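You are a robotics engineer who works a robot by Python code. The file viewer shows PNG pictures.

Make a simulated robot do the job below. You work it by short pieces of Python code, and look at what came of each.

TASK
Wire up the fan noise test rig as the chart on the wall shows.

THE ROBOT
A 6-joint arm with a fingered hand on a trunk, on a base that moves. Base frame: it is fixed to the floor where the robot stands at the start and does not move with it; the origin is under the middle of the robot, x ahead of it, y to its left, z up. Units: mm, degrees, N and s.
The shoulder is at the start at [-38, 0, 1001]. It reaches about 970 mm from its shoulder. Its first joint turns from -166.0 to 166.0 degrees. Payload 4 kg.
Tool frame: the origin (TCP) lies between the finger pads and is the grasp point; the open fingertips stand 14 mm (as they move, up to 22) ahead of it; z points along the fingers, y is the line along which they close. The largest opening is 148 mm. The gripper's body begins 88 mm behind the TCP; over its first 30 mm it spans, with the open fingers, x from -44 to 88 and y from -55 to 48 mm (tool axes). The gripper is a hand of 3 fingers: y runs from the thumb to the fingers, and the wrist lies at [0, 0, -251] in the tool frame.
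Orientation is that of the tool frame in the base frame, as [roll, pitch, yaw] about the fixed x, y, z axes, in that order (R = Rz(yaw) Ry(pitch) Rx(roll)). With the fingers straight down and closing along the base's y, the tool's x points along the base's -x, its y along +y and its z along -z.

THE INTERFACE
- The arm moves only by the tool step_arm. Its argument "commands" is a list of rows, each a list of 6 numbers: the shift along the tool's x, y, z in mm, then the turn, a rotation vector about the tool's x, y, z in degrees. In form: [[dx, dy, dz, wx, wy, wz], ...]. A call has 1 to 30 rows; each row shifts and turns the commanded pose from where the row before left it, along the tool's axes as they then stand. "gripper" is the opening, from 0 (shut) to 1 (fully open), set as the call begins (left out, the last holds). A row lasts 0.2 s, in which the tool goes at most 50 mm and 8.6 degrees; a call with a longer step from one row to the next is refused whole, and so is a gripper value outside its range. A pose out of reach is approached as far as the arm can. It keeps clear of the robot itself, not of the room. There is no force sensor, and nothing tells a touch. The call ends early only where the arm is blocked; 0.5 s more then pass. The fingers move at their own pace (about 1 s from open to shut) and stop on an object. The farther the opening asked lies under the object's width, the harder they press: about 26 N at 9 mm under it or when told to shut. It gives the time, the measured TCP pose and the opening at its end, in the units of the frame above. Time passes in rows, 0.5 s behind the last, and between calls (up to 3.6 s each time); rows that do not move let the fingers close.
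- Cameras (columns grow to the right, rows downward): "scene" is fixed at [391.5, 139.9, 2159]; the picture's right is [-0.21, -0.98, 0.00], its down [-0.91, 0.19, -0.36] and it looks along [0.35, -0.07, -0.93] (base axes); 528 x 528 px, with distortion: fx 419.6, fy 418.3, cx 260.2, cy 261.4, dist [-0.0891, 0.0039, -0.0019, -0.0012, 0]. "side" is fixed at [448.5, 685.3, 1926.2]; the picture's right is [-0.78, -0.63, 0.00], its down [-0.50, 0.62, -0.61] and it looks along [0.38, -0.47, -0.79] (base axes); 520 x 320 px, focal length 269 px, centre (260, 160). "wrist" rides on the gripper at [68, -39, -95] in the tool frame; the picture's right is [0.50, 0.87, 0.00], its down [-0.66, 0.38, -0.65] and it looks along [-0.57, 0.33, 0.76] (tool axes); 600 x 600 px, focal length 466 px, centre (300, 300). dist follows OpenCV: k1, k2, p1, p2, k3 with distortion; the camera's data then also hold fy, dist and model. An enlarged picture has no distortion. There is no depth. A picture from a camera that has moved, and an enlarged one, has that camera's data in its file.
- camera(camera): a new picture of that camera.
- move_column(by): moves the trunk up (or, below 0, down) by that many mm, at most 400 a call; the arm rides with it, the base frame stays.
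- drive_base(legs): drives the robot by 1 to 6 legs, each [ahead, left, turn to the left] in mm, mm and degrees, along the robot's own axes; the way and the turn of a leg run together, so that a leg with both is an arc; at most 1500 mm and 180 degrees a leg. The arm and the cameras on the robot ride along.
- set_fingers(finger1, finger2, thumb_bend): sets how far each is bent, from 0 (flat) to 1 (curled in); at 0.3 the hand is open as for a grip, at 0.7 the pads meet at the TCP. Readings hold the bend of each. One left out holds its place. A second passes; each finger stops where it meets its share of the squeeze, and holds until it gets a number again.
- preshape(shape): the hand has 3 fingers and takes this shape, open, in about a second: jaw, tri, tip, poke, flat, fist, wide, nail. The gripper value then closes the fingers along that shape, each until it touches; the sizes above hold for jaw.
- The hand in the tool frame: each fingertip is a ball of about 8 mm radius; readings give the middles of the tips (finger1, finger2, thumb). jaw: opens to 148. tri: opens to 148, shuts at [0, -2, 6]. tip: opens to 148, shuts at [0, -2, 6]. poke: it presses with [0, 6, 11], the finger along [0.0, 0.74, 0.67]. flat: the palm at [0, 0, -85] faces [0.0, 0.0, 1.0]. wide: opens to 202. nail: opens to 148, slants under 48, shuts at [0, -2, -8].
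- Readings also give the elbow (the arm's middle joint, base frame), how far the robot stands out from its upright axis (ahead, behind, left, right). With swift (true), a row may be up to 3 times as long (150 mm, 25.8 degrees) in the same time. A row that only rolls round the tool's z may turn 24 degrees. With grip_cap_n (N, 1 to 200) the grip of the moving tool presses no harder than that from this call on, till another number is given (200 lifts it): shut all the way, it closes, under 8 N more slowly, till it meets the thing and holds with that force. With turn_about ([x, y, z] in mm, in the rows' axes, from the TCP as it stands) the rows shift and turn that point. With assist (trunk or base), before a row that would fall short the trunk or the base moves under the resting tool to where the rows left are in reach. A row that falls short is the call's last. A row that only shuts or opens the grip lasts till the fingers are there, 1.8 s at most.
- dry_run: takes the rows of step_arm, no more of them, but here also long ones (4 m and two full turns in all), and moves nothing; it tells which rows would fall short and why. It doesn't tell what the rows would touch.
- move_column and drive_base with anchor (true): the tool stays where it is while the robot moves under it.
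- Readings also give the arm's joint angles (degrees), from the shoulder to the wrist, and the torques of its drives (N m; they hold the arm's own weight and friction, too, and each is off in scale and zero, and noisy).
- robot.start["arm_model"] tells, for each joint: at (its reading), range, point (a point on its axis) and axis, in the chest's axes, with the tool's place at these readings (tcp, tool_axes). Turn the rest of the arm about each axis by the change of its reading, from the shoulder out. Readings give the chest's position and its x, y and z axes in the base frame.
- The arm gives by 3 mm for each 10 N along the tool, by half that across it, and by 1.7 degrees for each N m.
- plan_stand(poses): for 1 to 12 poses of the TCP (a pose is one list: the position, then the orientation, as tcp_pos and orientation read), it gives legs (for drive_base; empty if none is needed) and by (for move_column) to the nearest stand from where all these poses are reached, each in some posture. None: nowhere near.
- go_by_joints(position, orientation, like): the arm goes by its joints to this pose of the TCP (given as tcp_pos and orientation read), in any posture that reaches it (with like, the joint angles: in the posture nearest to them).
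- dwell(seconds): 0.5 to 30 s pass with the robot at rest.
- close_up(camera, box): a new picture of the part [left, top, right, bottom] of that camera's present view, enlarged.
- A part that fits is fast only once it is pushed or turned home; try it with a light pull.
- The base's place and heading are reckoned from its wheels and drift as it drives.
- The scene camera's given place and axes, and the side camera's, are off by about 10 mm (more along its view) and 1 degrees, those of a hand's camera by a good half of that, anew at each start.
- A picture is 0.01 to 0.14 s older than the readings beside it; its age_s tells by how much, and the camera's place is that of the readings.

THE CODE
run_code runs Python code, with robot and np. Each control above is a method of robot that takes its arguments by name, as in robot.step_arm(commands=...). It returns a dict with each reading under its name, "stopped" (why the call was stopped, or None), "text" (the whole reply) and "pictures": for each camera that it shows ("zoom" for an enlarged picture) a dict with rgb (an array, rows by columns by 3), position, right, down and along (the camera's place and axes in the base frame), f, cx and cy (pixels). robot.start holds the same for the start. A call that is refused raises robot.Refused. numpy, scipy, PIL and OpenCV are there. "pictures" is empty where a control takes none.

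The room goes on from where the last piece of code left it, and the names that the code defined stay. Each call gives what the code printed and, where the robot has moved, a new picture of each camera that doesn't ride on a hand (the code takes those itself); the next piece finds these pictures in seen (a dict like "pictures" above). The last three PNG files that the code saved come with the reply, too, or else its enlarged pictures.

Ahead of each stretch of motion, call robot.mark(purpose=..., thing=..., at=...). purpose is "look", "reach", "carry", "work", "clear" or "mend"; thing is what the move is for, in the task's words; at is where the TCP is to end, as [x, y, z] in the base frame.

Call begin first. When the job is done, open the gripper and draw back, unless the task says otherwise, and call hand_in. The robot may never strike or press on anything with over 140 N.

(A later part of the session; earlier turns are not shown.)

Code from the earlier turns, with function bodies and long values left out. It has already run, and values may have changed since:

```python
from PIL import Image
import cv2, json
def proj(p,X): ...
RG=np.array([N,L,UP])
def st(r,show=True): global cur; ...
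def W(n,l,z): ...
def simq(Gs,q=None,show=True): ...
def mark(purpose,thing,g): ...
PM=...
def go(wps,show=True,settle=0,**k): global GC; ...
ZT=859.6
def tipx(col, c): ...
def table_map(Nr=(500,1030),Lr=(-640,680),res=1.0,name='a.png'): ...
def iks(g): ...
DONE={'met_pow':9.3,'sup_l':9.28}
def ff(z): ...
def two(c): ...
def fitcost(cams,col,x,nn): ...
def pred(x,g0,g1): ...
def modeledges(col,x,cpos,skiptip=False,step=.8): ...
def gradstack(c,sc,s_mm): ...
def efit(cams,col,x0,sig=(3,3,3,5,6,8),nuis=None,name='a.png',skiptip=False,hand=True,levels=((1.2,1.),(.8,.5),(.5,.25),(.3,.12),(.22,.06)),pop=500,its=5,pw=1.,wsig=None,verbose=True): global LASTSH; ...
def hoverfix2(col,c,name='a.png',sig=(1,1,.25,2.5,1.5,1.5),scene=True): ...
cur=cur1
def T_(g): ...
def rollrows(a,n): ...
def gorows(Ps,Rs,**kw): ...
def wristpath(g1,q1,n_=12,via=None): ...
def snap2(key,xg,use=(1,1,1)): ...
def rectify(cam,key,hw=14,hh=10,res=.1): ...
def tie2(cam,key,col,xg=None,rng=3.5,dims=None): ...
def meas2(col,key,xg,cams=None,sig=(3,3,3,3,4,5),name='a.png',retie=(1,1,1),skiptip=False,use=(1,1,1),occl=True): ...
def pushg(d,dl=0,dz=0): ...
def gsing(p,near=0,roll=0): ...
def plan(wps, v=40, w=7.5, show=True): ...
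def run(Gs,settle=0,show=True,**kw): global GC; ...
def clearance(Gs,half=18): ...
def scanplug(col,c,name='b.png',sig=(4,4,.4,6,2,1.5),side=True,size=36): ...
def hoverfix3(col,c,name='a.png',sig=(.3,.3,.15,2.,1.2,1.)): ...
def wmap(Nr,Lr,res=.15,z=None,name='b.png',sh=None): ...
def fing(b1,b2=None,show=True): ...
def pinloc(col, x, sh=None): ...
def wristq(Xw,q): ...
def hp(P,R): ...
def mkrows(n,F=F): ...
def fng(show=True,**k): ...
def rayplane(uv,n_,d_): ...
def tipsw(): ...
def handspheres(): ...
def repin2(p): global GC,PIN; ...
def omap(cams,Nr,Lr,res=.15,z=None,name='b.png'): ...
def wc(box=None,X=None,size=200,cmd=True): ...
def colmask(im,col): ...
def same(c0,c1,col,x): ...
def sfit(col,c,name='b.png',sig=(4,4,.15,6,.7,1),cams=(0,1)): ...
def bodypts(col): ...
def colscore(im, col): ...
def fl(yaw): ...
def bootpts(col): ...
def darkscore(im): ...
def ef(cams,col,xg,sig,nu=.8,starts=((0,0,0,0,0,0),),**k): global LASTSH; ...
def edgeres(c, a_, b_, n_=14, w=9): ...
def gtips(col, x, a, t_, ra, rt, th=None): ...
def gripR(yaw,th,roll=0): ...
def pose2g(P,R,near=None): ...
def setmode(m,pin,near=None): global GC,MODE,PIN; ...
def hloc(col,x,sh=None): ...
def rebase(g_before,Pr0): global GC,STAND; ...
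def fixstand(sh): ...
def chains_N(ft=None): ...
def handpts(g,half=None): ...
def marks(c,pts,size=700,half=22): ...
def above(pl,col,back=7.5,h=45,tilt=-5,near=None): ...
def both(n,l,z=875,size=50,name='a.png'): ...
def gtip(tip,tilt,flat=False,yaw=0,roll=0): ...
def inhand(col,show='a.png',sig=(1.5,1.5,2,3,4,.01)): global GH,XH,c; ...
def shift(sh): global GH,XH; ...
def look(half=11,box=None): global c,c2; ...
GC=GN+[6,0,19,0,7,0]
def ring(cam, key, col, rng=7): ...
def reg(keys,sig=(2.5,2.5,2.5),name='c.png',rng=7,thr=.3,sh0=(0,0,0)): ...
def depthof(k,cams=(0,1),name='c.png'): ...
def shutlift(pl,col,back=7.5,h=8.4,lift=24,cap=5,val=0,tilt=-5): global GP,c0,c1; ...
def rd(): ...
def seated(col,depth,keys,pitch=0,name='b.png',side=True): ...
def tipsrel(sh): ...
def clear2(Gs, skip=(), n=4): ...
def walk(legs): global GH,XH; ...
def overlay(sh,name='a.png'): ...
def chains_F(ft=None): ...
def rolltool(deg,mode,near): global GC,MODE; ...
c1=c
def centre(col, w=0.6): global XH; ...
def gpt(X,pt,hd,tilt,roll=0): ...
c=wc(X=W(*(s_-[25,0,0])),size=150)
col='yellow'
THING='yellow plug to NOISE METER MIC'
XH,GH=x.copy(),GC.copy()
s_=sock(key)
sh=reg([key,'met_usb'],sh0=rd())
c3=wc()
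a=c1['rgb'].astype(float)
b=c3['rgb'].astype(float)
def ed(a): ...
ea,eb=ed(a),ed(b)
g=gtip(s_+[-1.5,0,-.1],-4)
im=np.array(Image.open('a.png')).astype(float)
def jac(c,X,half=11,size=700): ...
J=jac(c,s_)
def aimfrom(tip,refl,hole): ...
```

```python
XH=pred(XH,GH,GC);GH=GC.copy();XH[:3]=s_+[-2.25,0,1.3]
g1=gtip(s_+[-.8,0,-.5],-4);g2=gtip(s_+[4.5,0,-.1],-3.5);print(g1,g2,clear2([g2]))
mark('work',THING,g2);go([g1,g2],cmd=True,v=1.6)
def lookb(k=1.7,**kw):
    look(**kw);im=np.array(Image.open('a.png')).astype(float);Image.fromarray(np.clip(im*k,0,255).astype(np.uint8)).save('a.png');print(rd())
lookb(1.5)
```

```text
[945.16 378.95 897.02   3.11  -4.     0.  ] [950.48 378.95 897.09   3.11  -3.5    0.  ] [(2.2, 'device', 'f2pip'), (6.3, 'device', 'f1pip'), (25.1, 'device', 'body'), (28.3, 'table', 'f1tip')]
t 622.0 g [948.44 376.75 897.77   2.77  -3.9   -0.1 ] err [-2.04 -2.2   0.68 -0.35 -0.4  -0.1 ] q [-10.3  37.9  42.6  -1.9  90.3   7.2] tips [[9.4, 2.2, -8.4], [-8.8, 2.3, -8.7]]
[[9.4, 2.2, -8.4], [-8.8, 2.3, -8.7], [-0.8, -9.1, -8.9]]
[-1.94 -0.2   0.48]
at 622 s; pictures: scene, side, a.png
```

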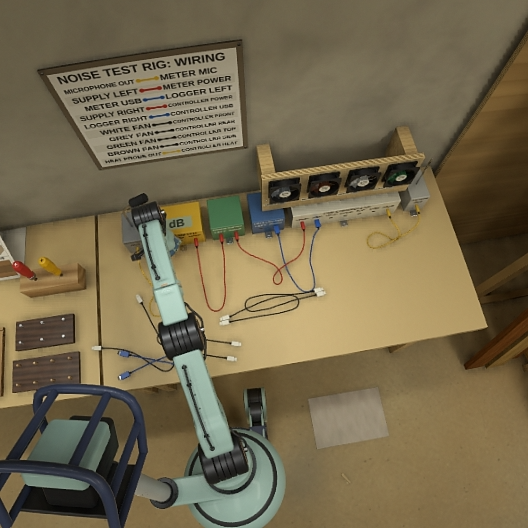

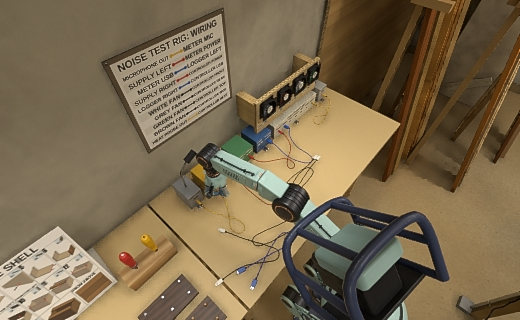

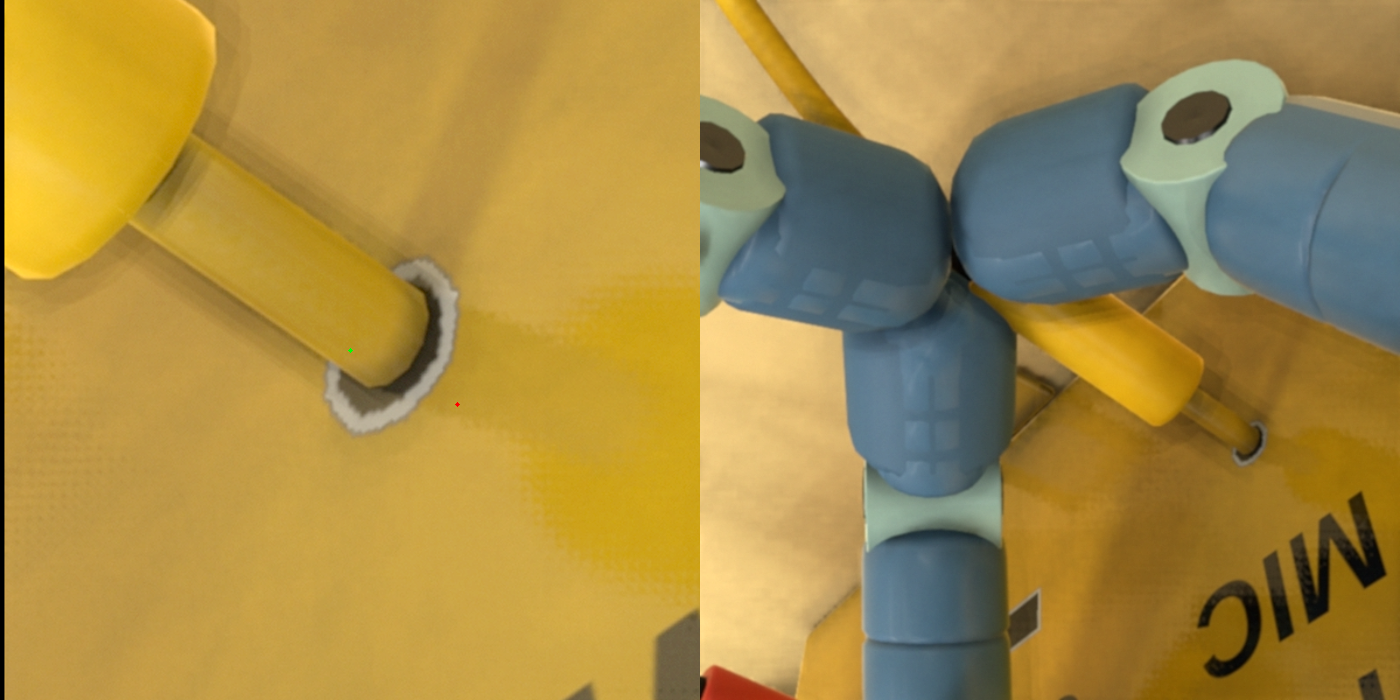

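```python
g1=GC+[1.2,.3,4.2,0,2,0];g2=GC+[7,.3,7,0,7,0];print(clear2([g1,g2]))
mark('work',THING,g2);go([g1,g2],cmd=True,v=2.5,w=3);lookb(1.5);print(tipsrel(rd()))
```

```text
[(-0.7, 'device', 'f2pip'), (3.8, 'device', 'f1pip'), (30.7, 'device', 'body'), (33.1, 'table', 'f1tip')]
t 623.9 g [952.98 377.53 903.46   2.77   2.8   -0.3 ] err [-4.5  -1.72 -0.63 -0.35 -0.7  -0.3 ] q [-10.7  32.   52.7  -3.1  79.6   7.9] tips [[10.5, 2.1, -8.2], [-8.8, 2.8, -8.3]]
[[10.5, 2.1, -8.2], [-8.8, 2.8, -8.3], [0.0, -9.9, -9.3]]
[-4.4   0.28 -0.83]
[[-37.29  11.47   3.47]
 [-35.55  -7.76   3.61]
 [-48.74   0.33   3.83]]
at 624 s; pictures: scene, side, a.png
```

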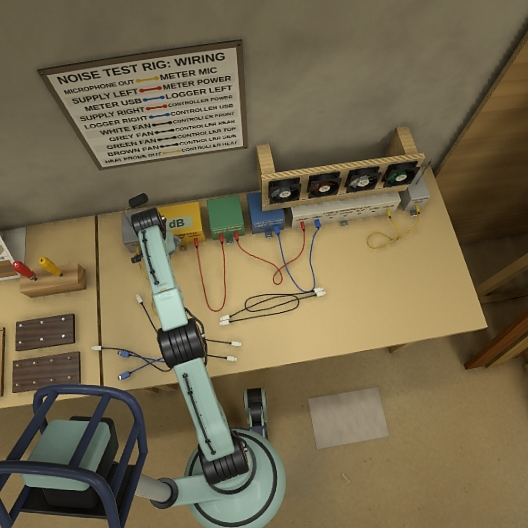

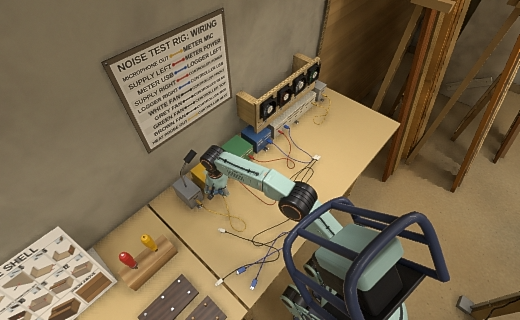

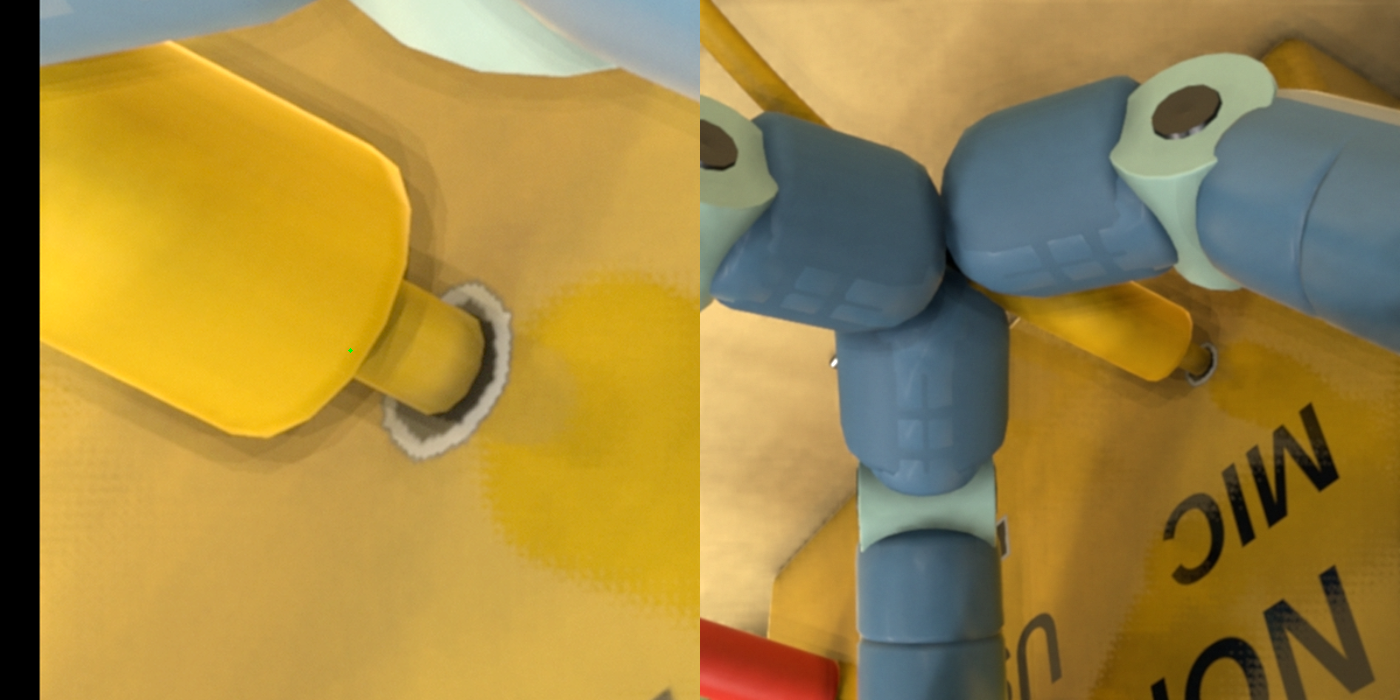

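```python
def camfix(c,holepx,sh0,half=11,size=700):
    J=jac(c,s_,half,size);r=-(np.array(holepx)-size/2)-J@sh0;return sh0+np.linalg.pinv(J)@r
def infit(col,sh,d0,name='b.png',pitch=0):
    c=wc(X=W(*(s_-[14,0,0]-sh)),size=150);c['position']=c['position']+sh@RG
    best=None
    for p0 in (pitch,pitch+4,pitch-4):
        x0=np.r_[s_+[d0,0,d0*np.tan(np.radians(p0))],0,p0,0]
        x=efit([c],col,x0,sig=(2,.6,.6,4,4,.01 if PM[col]['rnd'] else 4),skiptip=True,name=name,verbose=False)
        if best is None or LASTSC>best[0]: best=(LASTSC,x,Image.open(name).copy())
    best[2].save(name);x=best[1];print('depth',(x[:3]-s_).round(1),'ypr',x[3:].round(1),'sc',round(best[0]),'tips',tipsrel(sh).round(1).tolist());return x
sh=camfix(c,(450,370),rd());print(sh);x=infit(col,sh,8.5,pitch=2);print(cur['joint torques'])
```

```text
[-3.7  -0.54  0.42]
depth [6.8 1.7 4. ] ypr [ 2.8  6.7 -0. ] sc 80 tips [[-36.6, 10.7, 4.7], [-34.8, -8.6, 4.9], [-48.0, -0.5, 5.1]]
[1.36, -23.38, 0.6, -10.3, -0.41, -2.37, 0.09]
at 624 s; pictures: b.png
```

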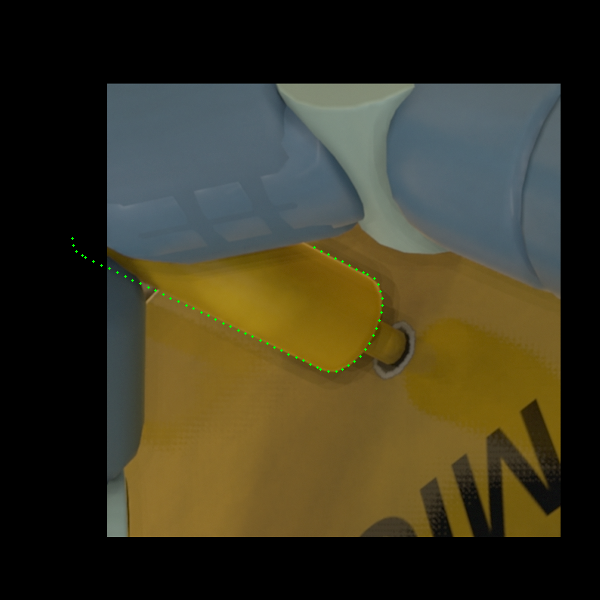

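```python
def pushhome(rear,dl=0,dz=0,t1=12,t2=16,op=.13,cap=18,hd=0.5,over=2,back=7):
    # fingertips behind the body's rear face at the height of its axis, then straight in
    L=PM[col]['b'][0]
    g1=gpt(s_+[rear-back,dl,dz-.3],(0,.8,-8.5),hd,t1);g2=gpt(s_+[-L-5+over,dl,dz+.2],(0,.8,-8.5),hd,t2);return g1,g2
g1,g2=pushhome(-32.7,.4,0);print(g1,g2,GC,clear2([g1,g2]))
mark('work',THING,g2)
go([GC+[-4,0,-1,0,2,0],g1],cmd=True,v=3,w=4,gripper=.13);print(tipsrel(rd()))
lookb(1.5)
```

```text
[951.36 378.71 900.26   0.5   12.     0.  ] [959.98 378.7  901.23   0.5   16.     0.  ] [957.48 379.25 904.09   3.11   3.5    0.  ] [(6.6, 'device', 'f2pip'), (6.9, 'device', 'f1pip'), (27.5, 'table', 'thdip'), (30.8, 'table', 'f1tip')]
t 625.3 g [950.75 377.06 901.43   0.17  11.5   -0.3 ] err [-0.61 -1.65  1.17 -0.33 -0.5  -0.3 ] q [-11.5  24.2  68.1  -5.6  63.5  12.5] tips [[15.4, 9.0, -7.9], [-16.2, 8.5, -8.1]]
[[-32.2   16.22   1.79]
 [-32.45 -15.38   1.88]
 [-59.44   0.68  -3.62]]
[[15.4, 9.0, -7.9], [-16.2, 8.5, -8.1], [0.1, -18.9, -8.3]]
[-0.51  0.35  0.97]
at 625 s; pictures: scene, side, a.png
```

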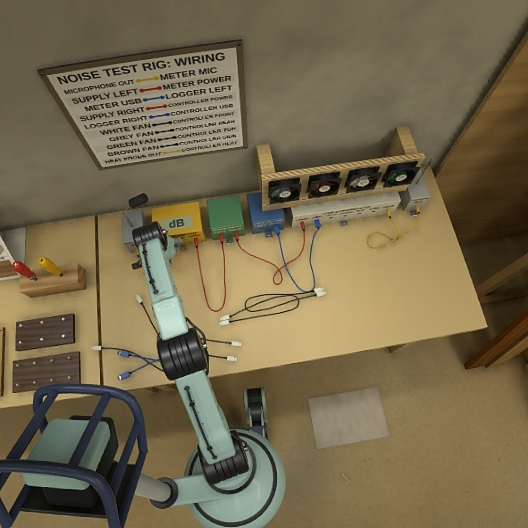

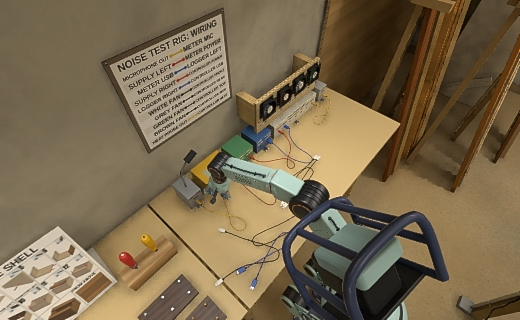

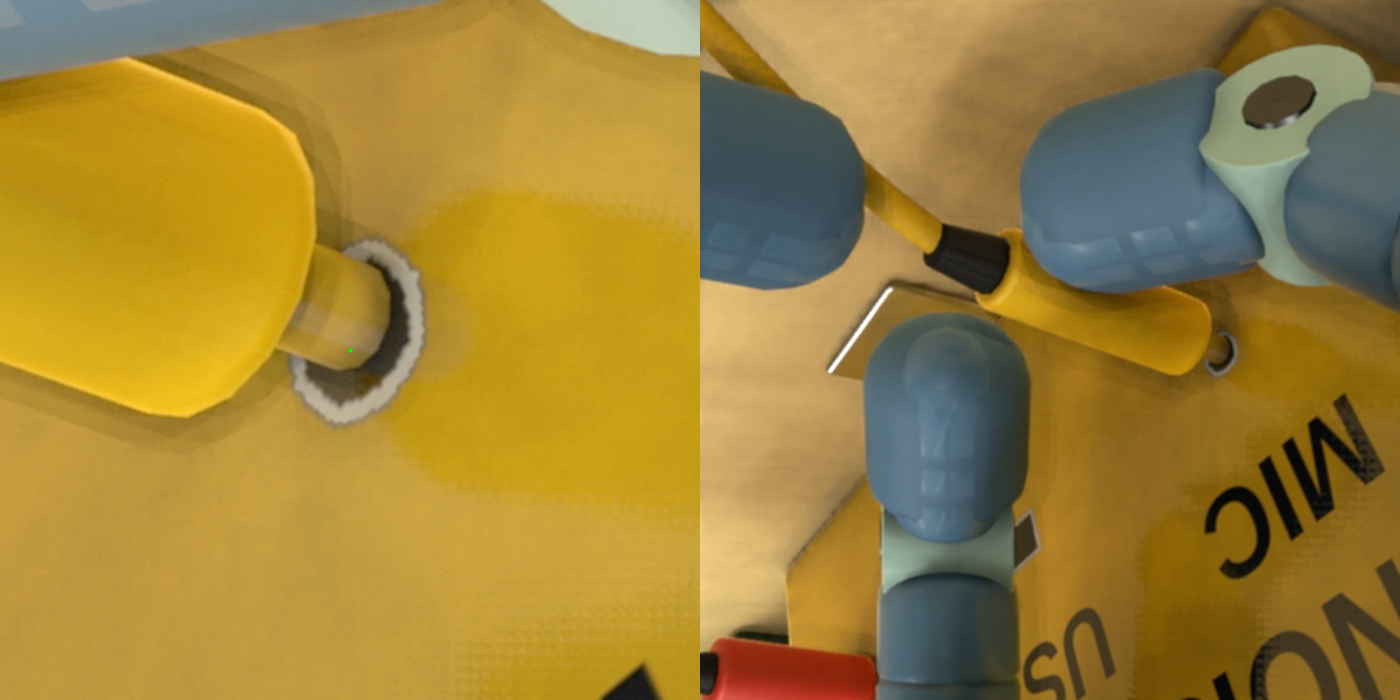

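```python
sh=camfix(c,(357,331),rd());print(sh)
c=wc(X=W(*(s_-[22,0,0]-sh)),size=170);c['position']=c['position']+sh@RG
x=ef([c],col,np.r_[s_+[8.5,0,.5],0,4,0],(2,.2,.2,4,4,.01),nu=1.5,name='b.png',skiptip=True);print(x[:3]-s_)
```

```text
[-0.77  0.01  0.94]
tip [992.36 379.31 902.44] ypr [ 1.97  8.49 -0.  ] shift [ 0.22 -0.09  1.05] sc 140 
  f1 [ 3.39 16.06  4.84] th [  2.08 -15.51   5.13] pin [1.5  0.71 4.91]
[7.96 1.06 2.78]
at 625 s; pictures: b.png
```

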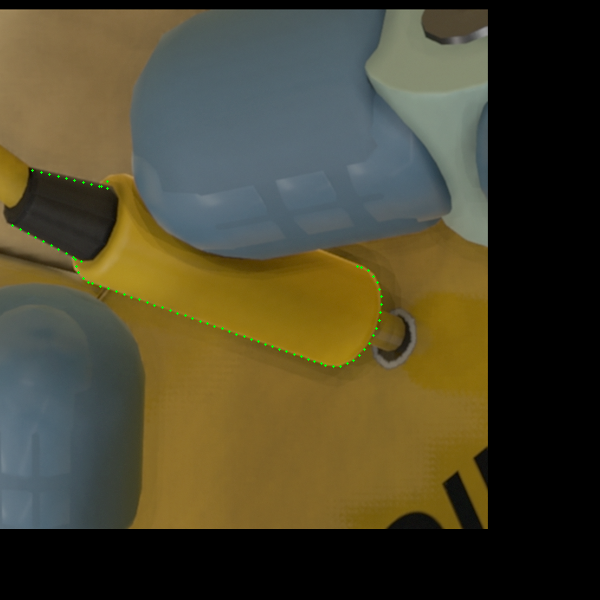

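```python
pt=(0,.8,-8.5)
ga=gpt(s_+[-37.5,0,-4.6],pt,.5,12);gb=gpt(s_+[-36.5,0,-.4],pt,.5,12.5);gc=gpt(s_+[-31,0,.2],pt,.5,16);print(clear2([ga,gb,gc]))
mark('work',THING,gc)
go([ga],cmd=True,v=3)
st(robot.step_arm(commands=[[0]*6]*2,gripper=0,grip_cap_n=16),False);print(tipsrel(rd()))
go([gb,gc],cmd=True,v=2,w=3);lookb(1.5);print(tipsrel(rd()))
```

```text
[(3.2, 'device', 'f2pip'), (4.2, 'device', 'f1pip'), (21.8, 'table', 'thtip'), (27.6, 'table', 'f1tip')]
t 626.1 g [952.13 375.83 897.32   0.17  11.4   -0.3 ] err [-1.43 -2.48  1.36 -0.33 -0.6  -0.3 ] q [-11.4  24.7  68.1  -5.5  63.2  12.4] tips [[15.4, 9.0, -7.9], [-16.2, 8.5, -8.1]]
[[-38.66   7.39  -4.11]
 [-38.94  -8.01  -2.16]
 [-49.39  -0.7   -6.21]]
t 629.9 g [953.88 375.75 900.3    0.27  15.4   -0.2 ] err [-6.1  -2.56 -0.92 -0.23 -0.6  -0.2 ] q [-11.6  22.5  72.   -6.7  57.6  13.4] tips [[8.9, 0.3, -9.7], [-8.0, 1.9, -10.2]]
[[8.9, 0.3, -9.7], [-8.0, 1.9, -10.2], [0.4, -9.0, -9.4]]
[-6.   -0.56 -1.12]
[[-37.89   8.34   0.09]
 [-36.34  -8.55   1.01]
 [-46.67  -0.24  -2.76]]
at 630 s; pictures: scene, side, a.png
```

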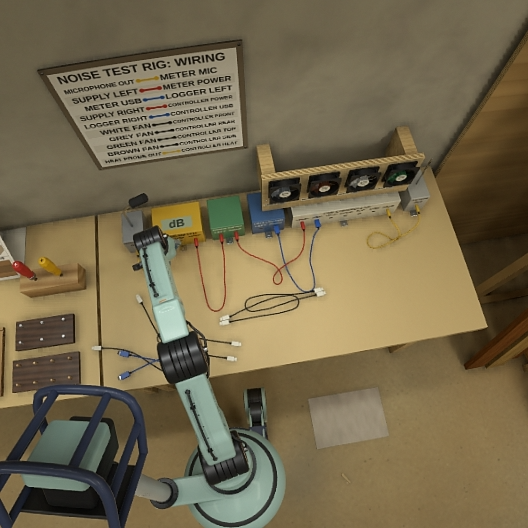

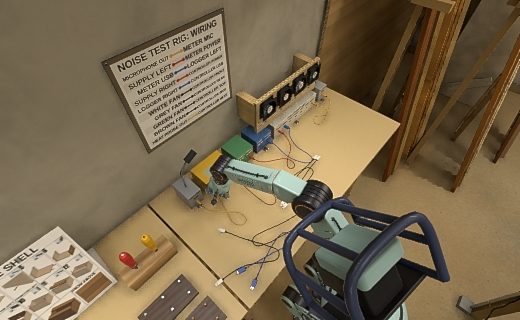

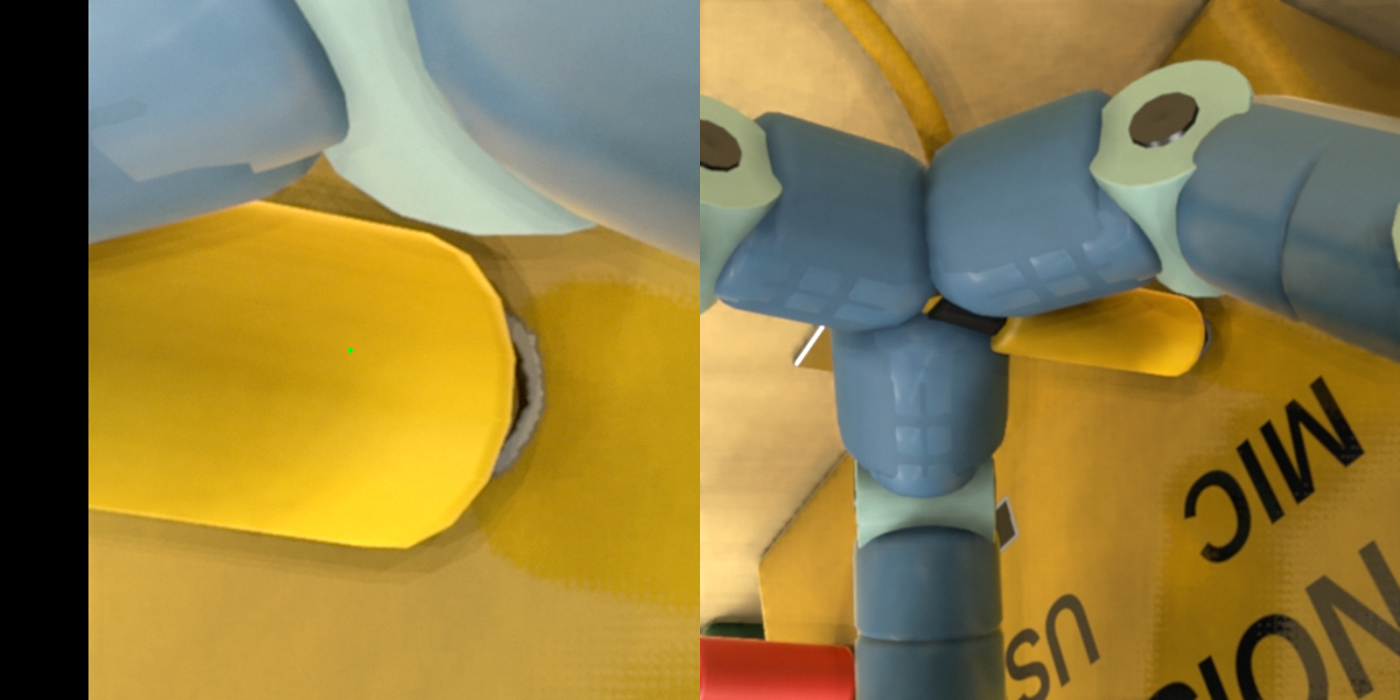

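```python
J=jac(c,s_);print(J,np.degrees(np.arctan2(J[1,0],J[0,0])))
sh=camfix(c,(477,392),rd());print(sh)
cc=wc(X=W(*(s_-[18,0,0]-sh)),size=170);cc['position']=cc['position']+sh@RG
x=ef([cc],col,np.r_[s_+[10.5,0,-.5],0,-4,0],(2,.2,.2,4,4,.01),nu=1.5,name='b.png',skiptip=True);print(x[:3]-s_,tipsrel(sh))
```

```text
[[ 23.55  20.2   12.1 ]
 [  5.11 -20.39  25.16]] 12.24294853987719
[-5.15  0.06 -0.58]
tip [989.42 378.78 901.07] ypr [ 0.99 -0.14 -0.  ] shift [ 3.16 -0.96  4.24] sc -27 
  f1 [8.38 7.98 3.96] th [ 9.63 -8.93  4.89] pin [15.69 -0.98  4.33]
[5.02 0.54 1.41] [[-37.04   8.95   0.64]
 [-35.49  -7.94   1.56]
 [-45.82   0.37  -2.21]]
at 630 s; pictures: b.png
```

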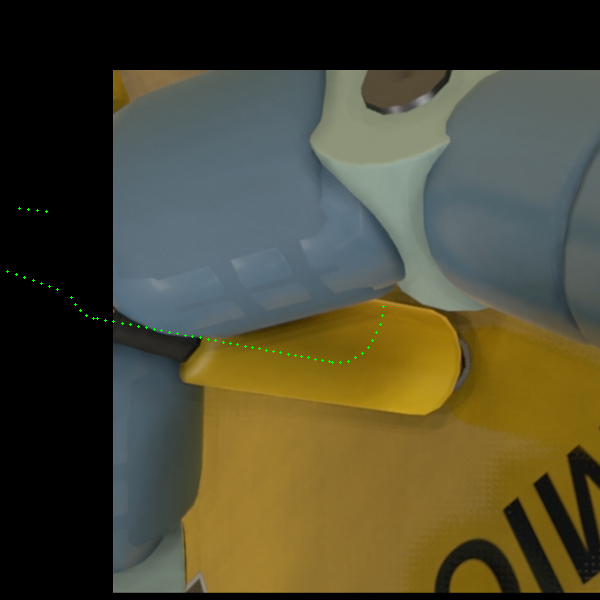

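```python
g=GC+[0,0,-3,0,0,0];mark('work',THING,g);go([g],cmd=True,v=1.5);lookb(1.5);print(tipsrel(rd()),cur['joint torques'])
```

```text
t 630.8 g [957.08 375.42 896.71   0.27  15.5   -0.2 ] err [-2.9  -2.88 -1.51 -0.23 -0.5  -0.2 ] q [-11.5  22.8  71.9  -6.6  57.3  13.3] tips [[9.1, 0.7, -9.7], [-8.2, 0.4, -10.7]]
[[9.1, 0.7, -9.7], [-8.2, 0.4, -10.7], [0.4, -9.0, -9.4]]
[-2.8  -0.88 -1.71]
[[-34.3    8.21  -3.39]
 [-34.72  -9.09  -2.51]
 [-43.47  -0.57  -6.35]] [1.91, -21.72, 0.62, -10.06, -0.51, -2.06, 0.11]
at 631 s; pictures: scene, side, a.png
```

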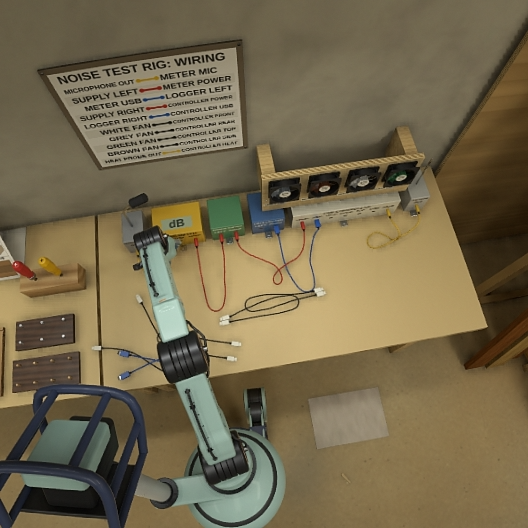

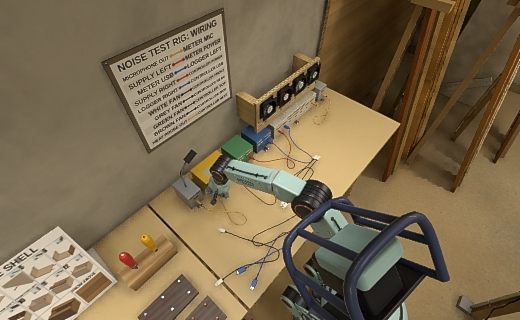

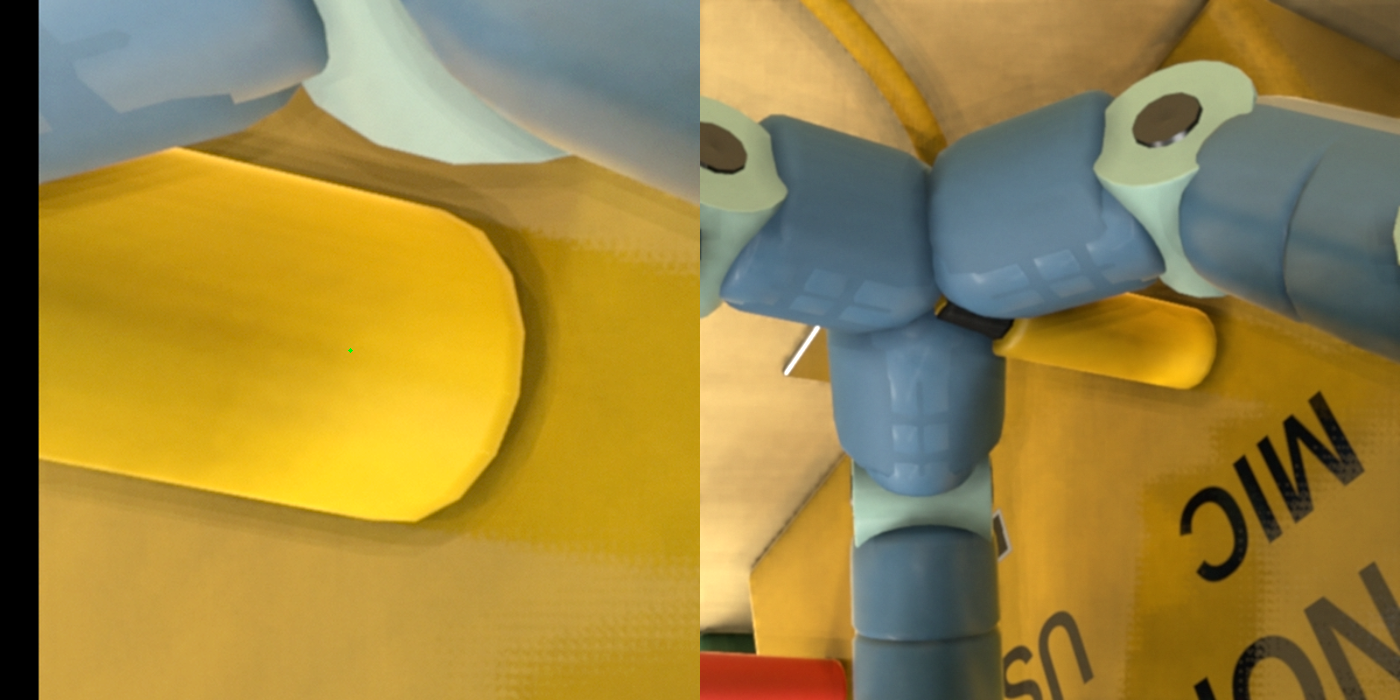

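```python
t=table_map((520,900),(150,680),0.4,'a.png')
both(640,450,865,70,'b.png')
```

```text
at 631 s; pictures: a.png, b.png
```

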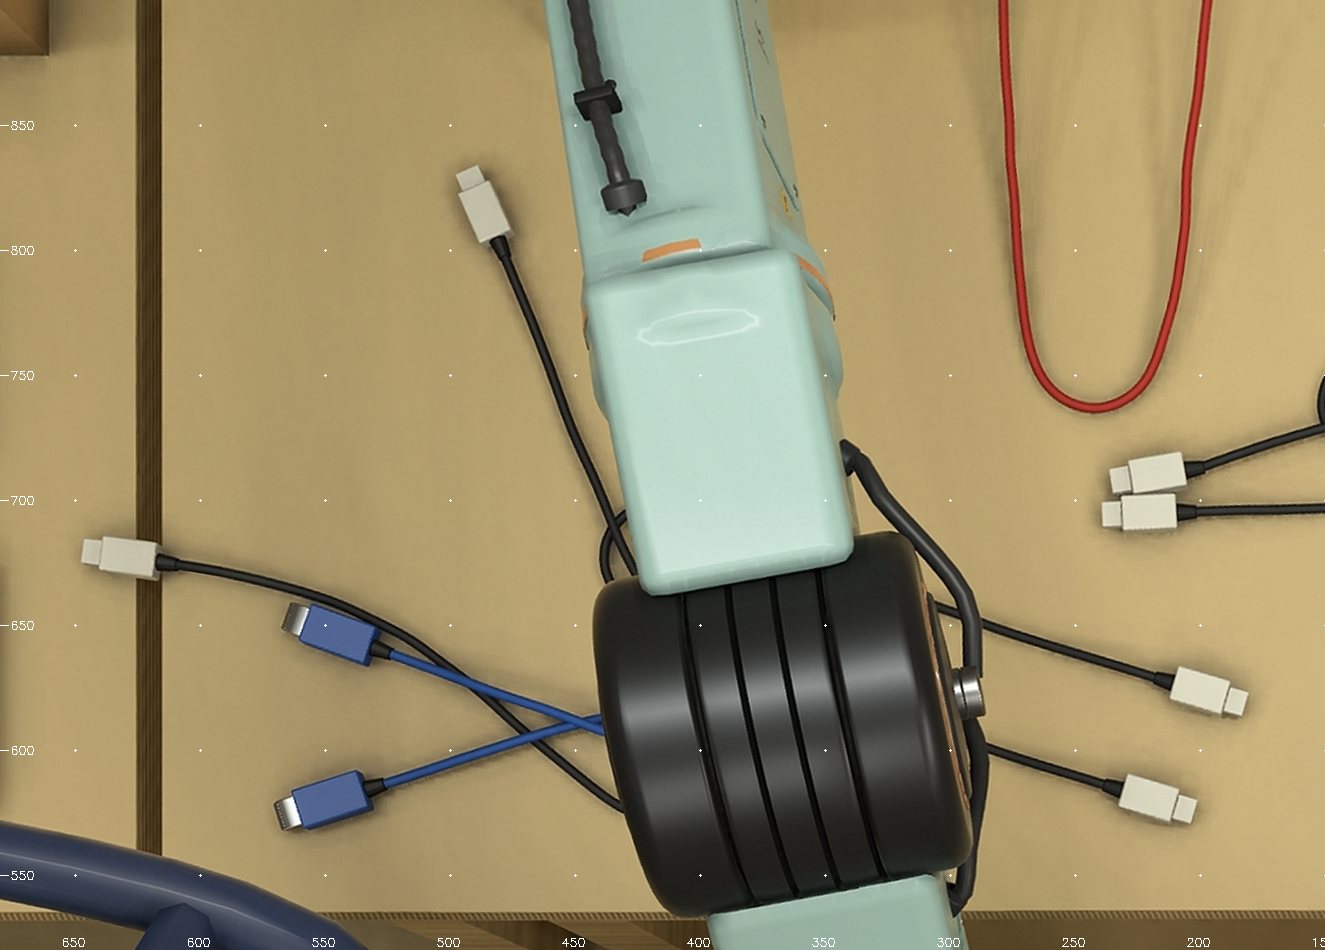

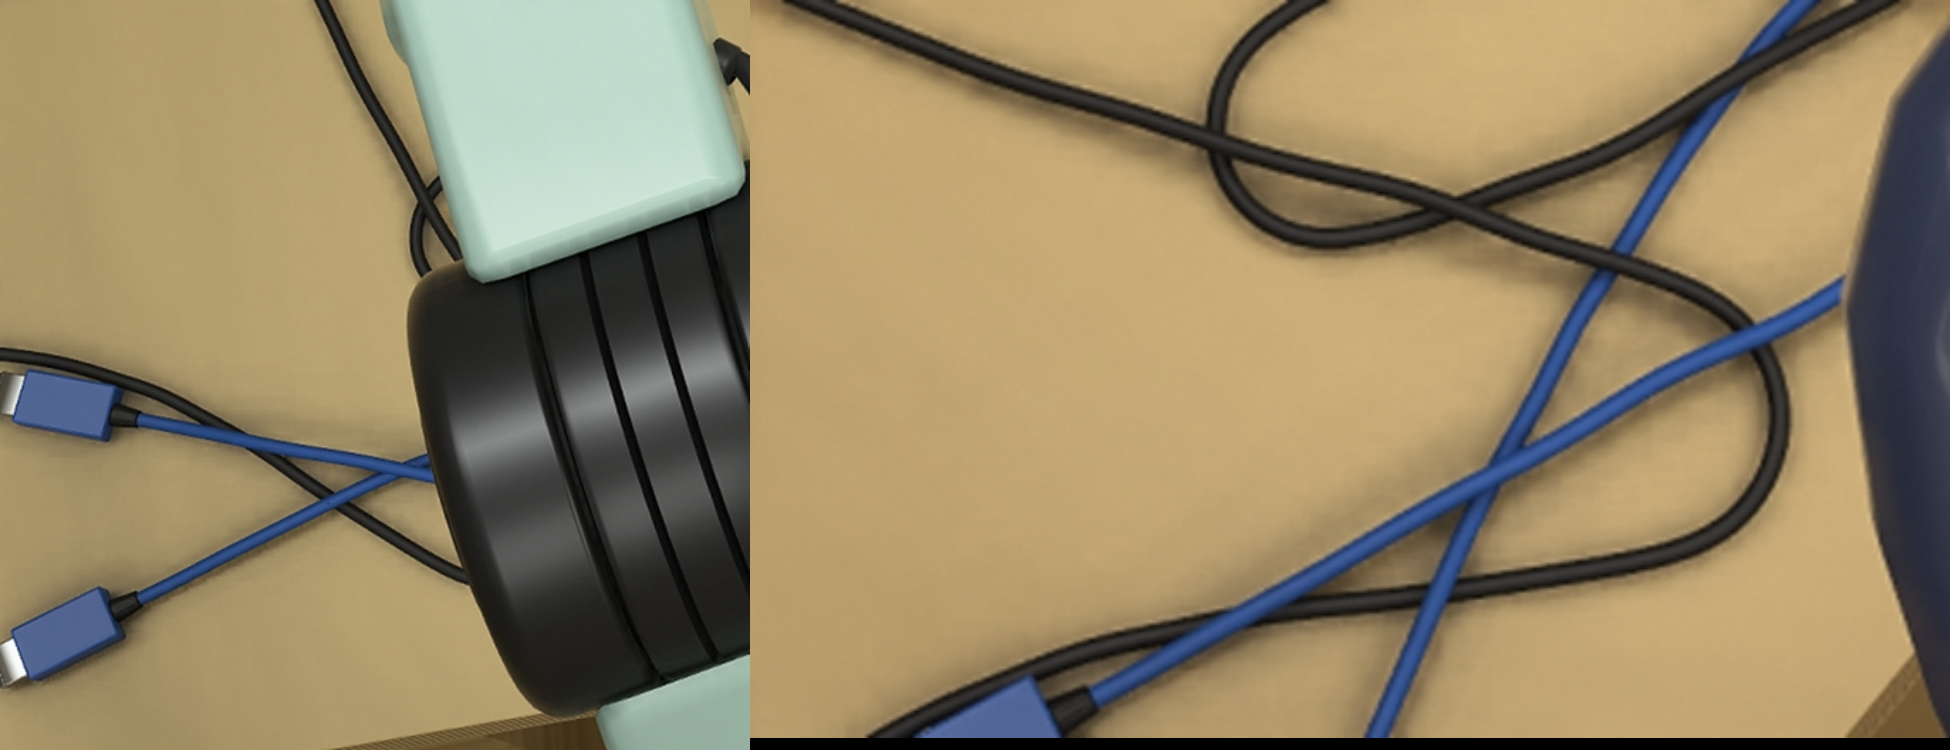

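```python
col='blue';pl=sfit('blue',(647,545,70),'b.png');plb=sfit('blue',(580,548,107),'c.png')
t=table_map((600,720),(480,660),0.15,'a.png')
```

```text
blue [645.98 543.85  69.93] z 5.2 [ 0.68 -2.19]
blue [578.89 546.64 107.86] z 4.9 [ 0.36 -1.22]
at 631 s; pictures: b.png, c.png, a.png
```

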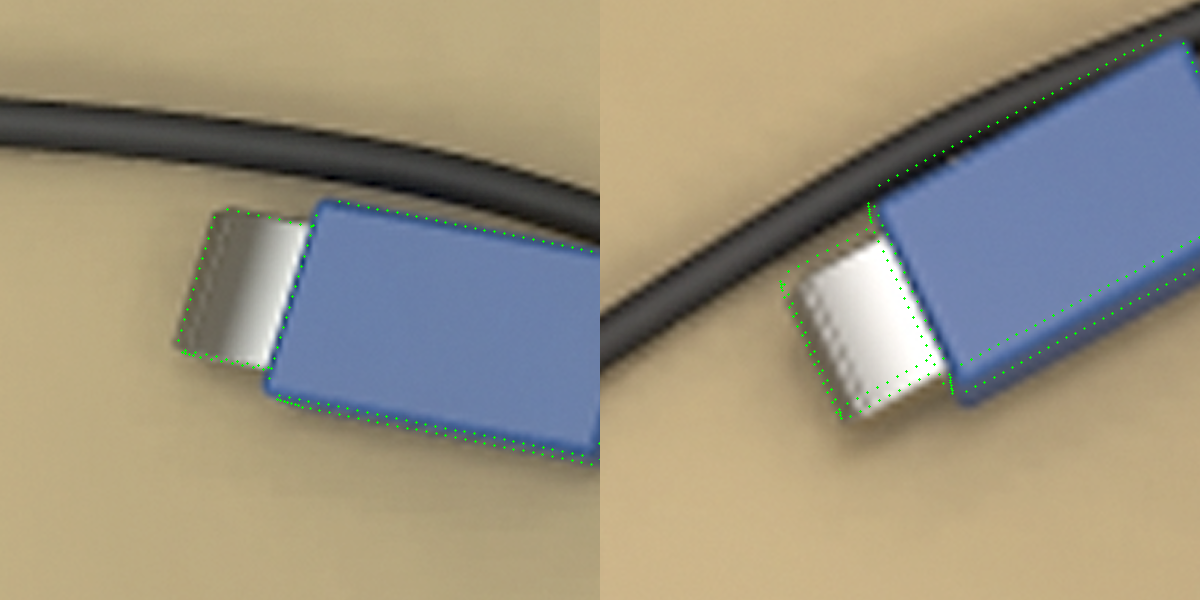

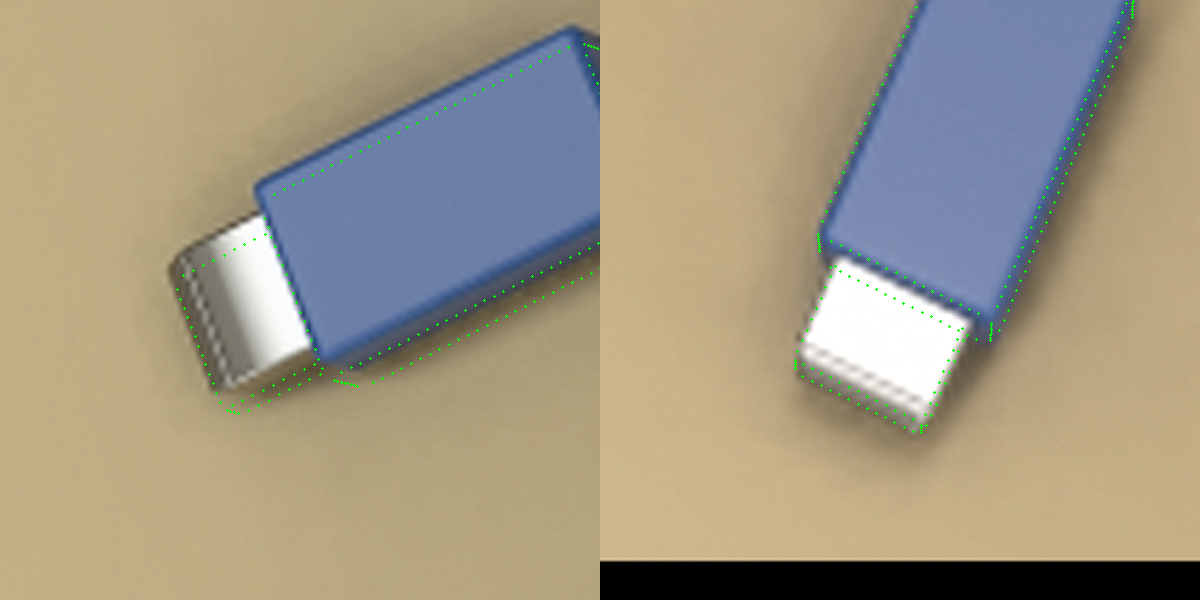

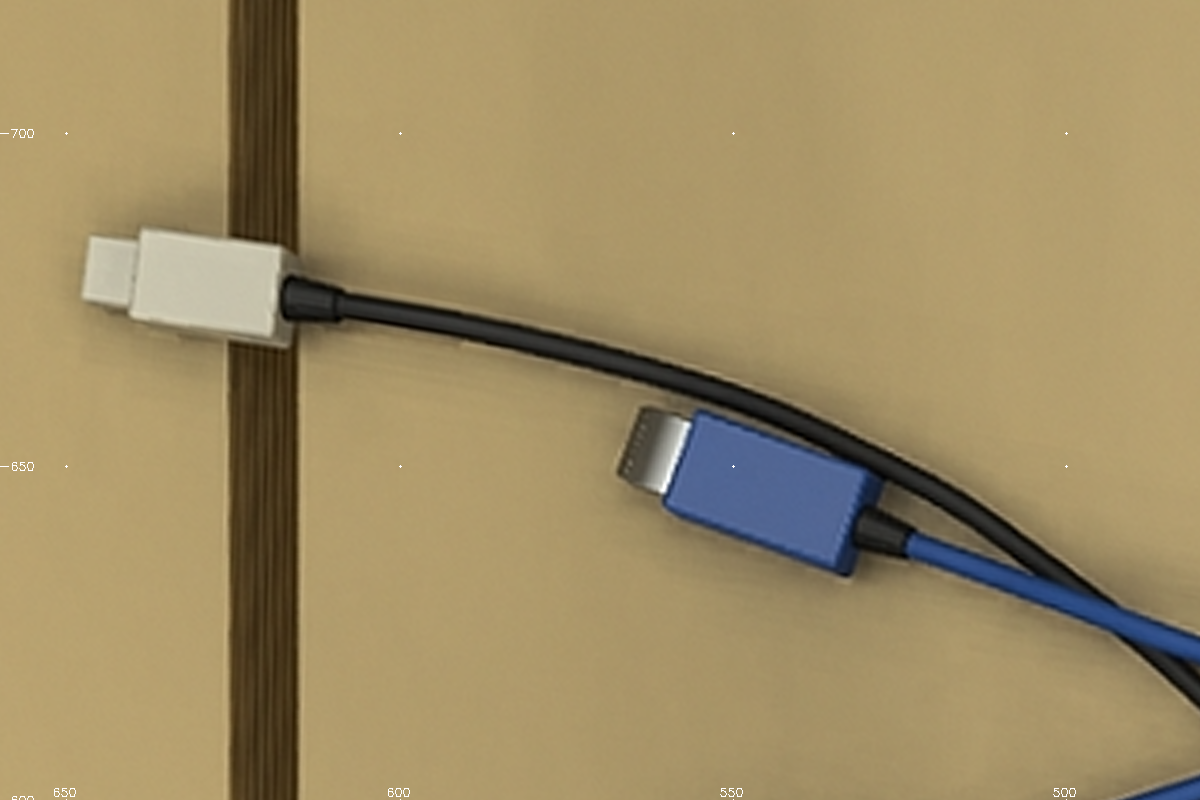

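```python
pl=np.array([646.3,544.2,70.])
def pf(pl,col,u,v,h,tilt,pt=(0,12.5,-7.9),dh=0):
    a=np.radians(pl[2]);ax=np.array([np.cos(a),np.sin(a)]);rt=np.array([np.sin(a),-np.cos(a)])
    p=pl[:2]+ax*(u-PM[col]['b'][0]/2)+rt*v;hd=pl[2]+360*np.round((GC[3]-pl[2])/360)
    return gpt(np.r_[p,ZT+h],pt,hd+dh,tilt)
gA=pf(pl,col,46,-28,24,-16);print(gA)
g1=GC+[-6,0,0,0,0,0];g2=GC+[-18,0,28,0,-2,0];g3=np.r_[850,440,950,22,2,0];g4=np.r_[690,550,925,60,-12,0]
Gs,ok=plan([g1,g2,g3,g4,gA],v=42);simq(Gs);print(clear2(Gs[2:],skip=('met_mic',)))
for g in (pf(pl,col,46,-28,8.8,-16),pf(pl,col,45,5,8.8,-16),pf(pl,col,14,2,8.8,-14),above(pl,col,6,h=8.2)): print(g,iks(g) if False else '')
Gs2,ok2=plan([g2,g3,g4,gA,pf(pl,col,46,-28,8.8,-16),pf(pl,col,45,5,8.8,-16),above(pl,col,6,h=8.2)],v=48,w=8.4)
```

```text
[629.33 579.45 885.07  70.   -16.     0.  ]
14 rows 1 0 every row is in reach []
n 14 end q [-51.  14.  95. -16.  79. -13.] min [-51.  12.  70. -16.  58. -14.] max [-12.  21.  95.  -4.  82.  13.] step [5. 2. 4. 2. 8. 5.] err 0.0
[(19.7, 'table', 'f1tip'), (20.8, 'table', 'f2tip'), (22.6, 'table', 'thtip'), (64.1, 'device', 'f2pip')]
[629.33 579.45 869.87  70.   -16.     0.  ] 
[660.   567.22 869.87  70.   -16.     0.  ] 
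[646.56 539.07 869.71  70.   -14.     0.  ] 
[643.6  536.78 867.8   70.    -5.     0.  ] 
15 rows 1 0 every row is in reach []
at 631 s; pictures: scene, side
```

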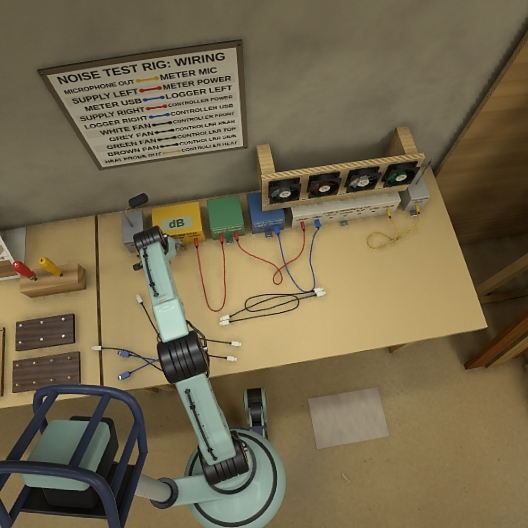

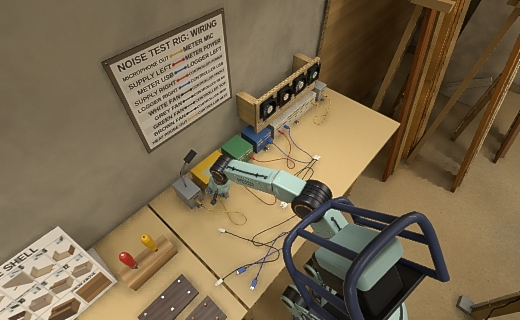

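```python
mark('clear',THING,g2)
go([g1],cmd=True,v=3,gripper=.22,grip_cap_n=6,settle=1)
THING='blue plug to LOGGER LEFT'
Gs,ok=plan([g2,g3,g4,gA],v=42);mark('reach',THING,gA)
if ok: run(Gs)
c0=wc(X=W(pl[0],pl[1],865),size=220);x=ef([c0],col,tipx(col,pl),(1.5,1.5,.15,2,.5,.5),nu=1.2,name='a.png')
DONE['met_mic']=depthof('met_mic');print(cur['fingertips'],rd())
Image.fromarray(wc(box=(60,60,540,540))['rgb']).save('b.png')
```

```text
t 632.1 g [952.49 375.07 899.11   0.27  15.5   -0.2 ] err [-1.49 -3.23  0.89 -0.23 -0.5  -0.2 ] q [-11.6  22.   73.   -6.7  57.   13.4] tips [[21.3, 13.6, -8.1], [-20.5, 12.0, -7.8]]
14 rows 1 0 every row is in reach []
t 635.4 g [629.15 579.23 886.56  69.37 -16.4    0.3 ] err [-0.19 -0.23  1.48 -0.63 -0.4   0.3 ] q [-51.4  13.9  94.9 -15.2  79.4 -12.7] tips [[21.3, 13.6, -8.1], [-20.5, 12.0, -7.8]]
tip [651.36 565.2  864.28] ypr [70.19  0.43 -0.22] shift [ 1.69  0.31 -0.91] sc 61 
  f1 [49.31 45.28 18.37] th [47.55  3.48 18.38] pin [43.36 23.99 19.92]
met_mic depth 13.8 of 14 off [-0.18 -0.23] [-0.01  0.22  0.  ]
[[21.3, 13.6, -8.1], [-20.5, 12.0, -7.8], [0.1, -25.1, -8.0]] [-0.09  1.77  1.28]
at 635 s; pictures: scene, side, a.png, c.png, b.png
```

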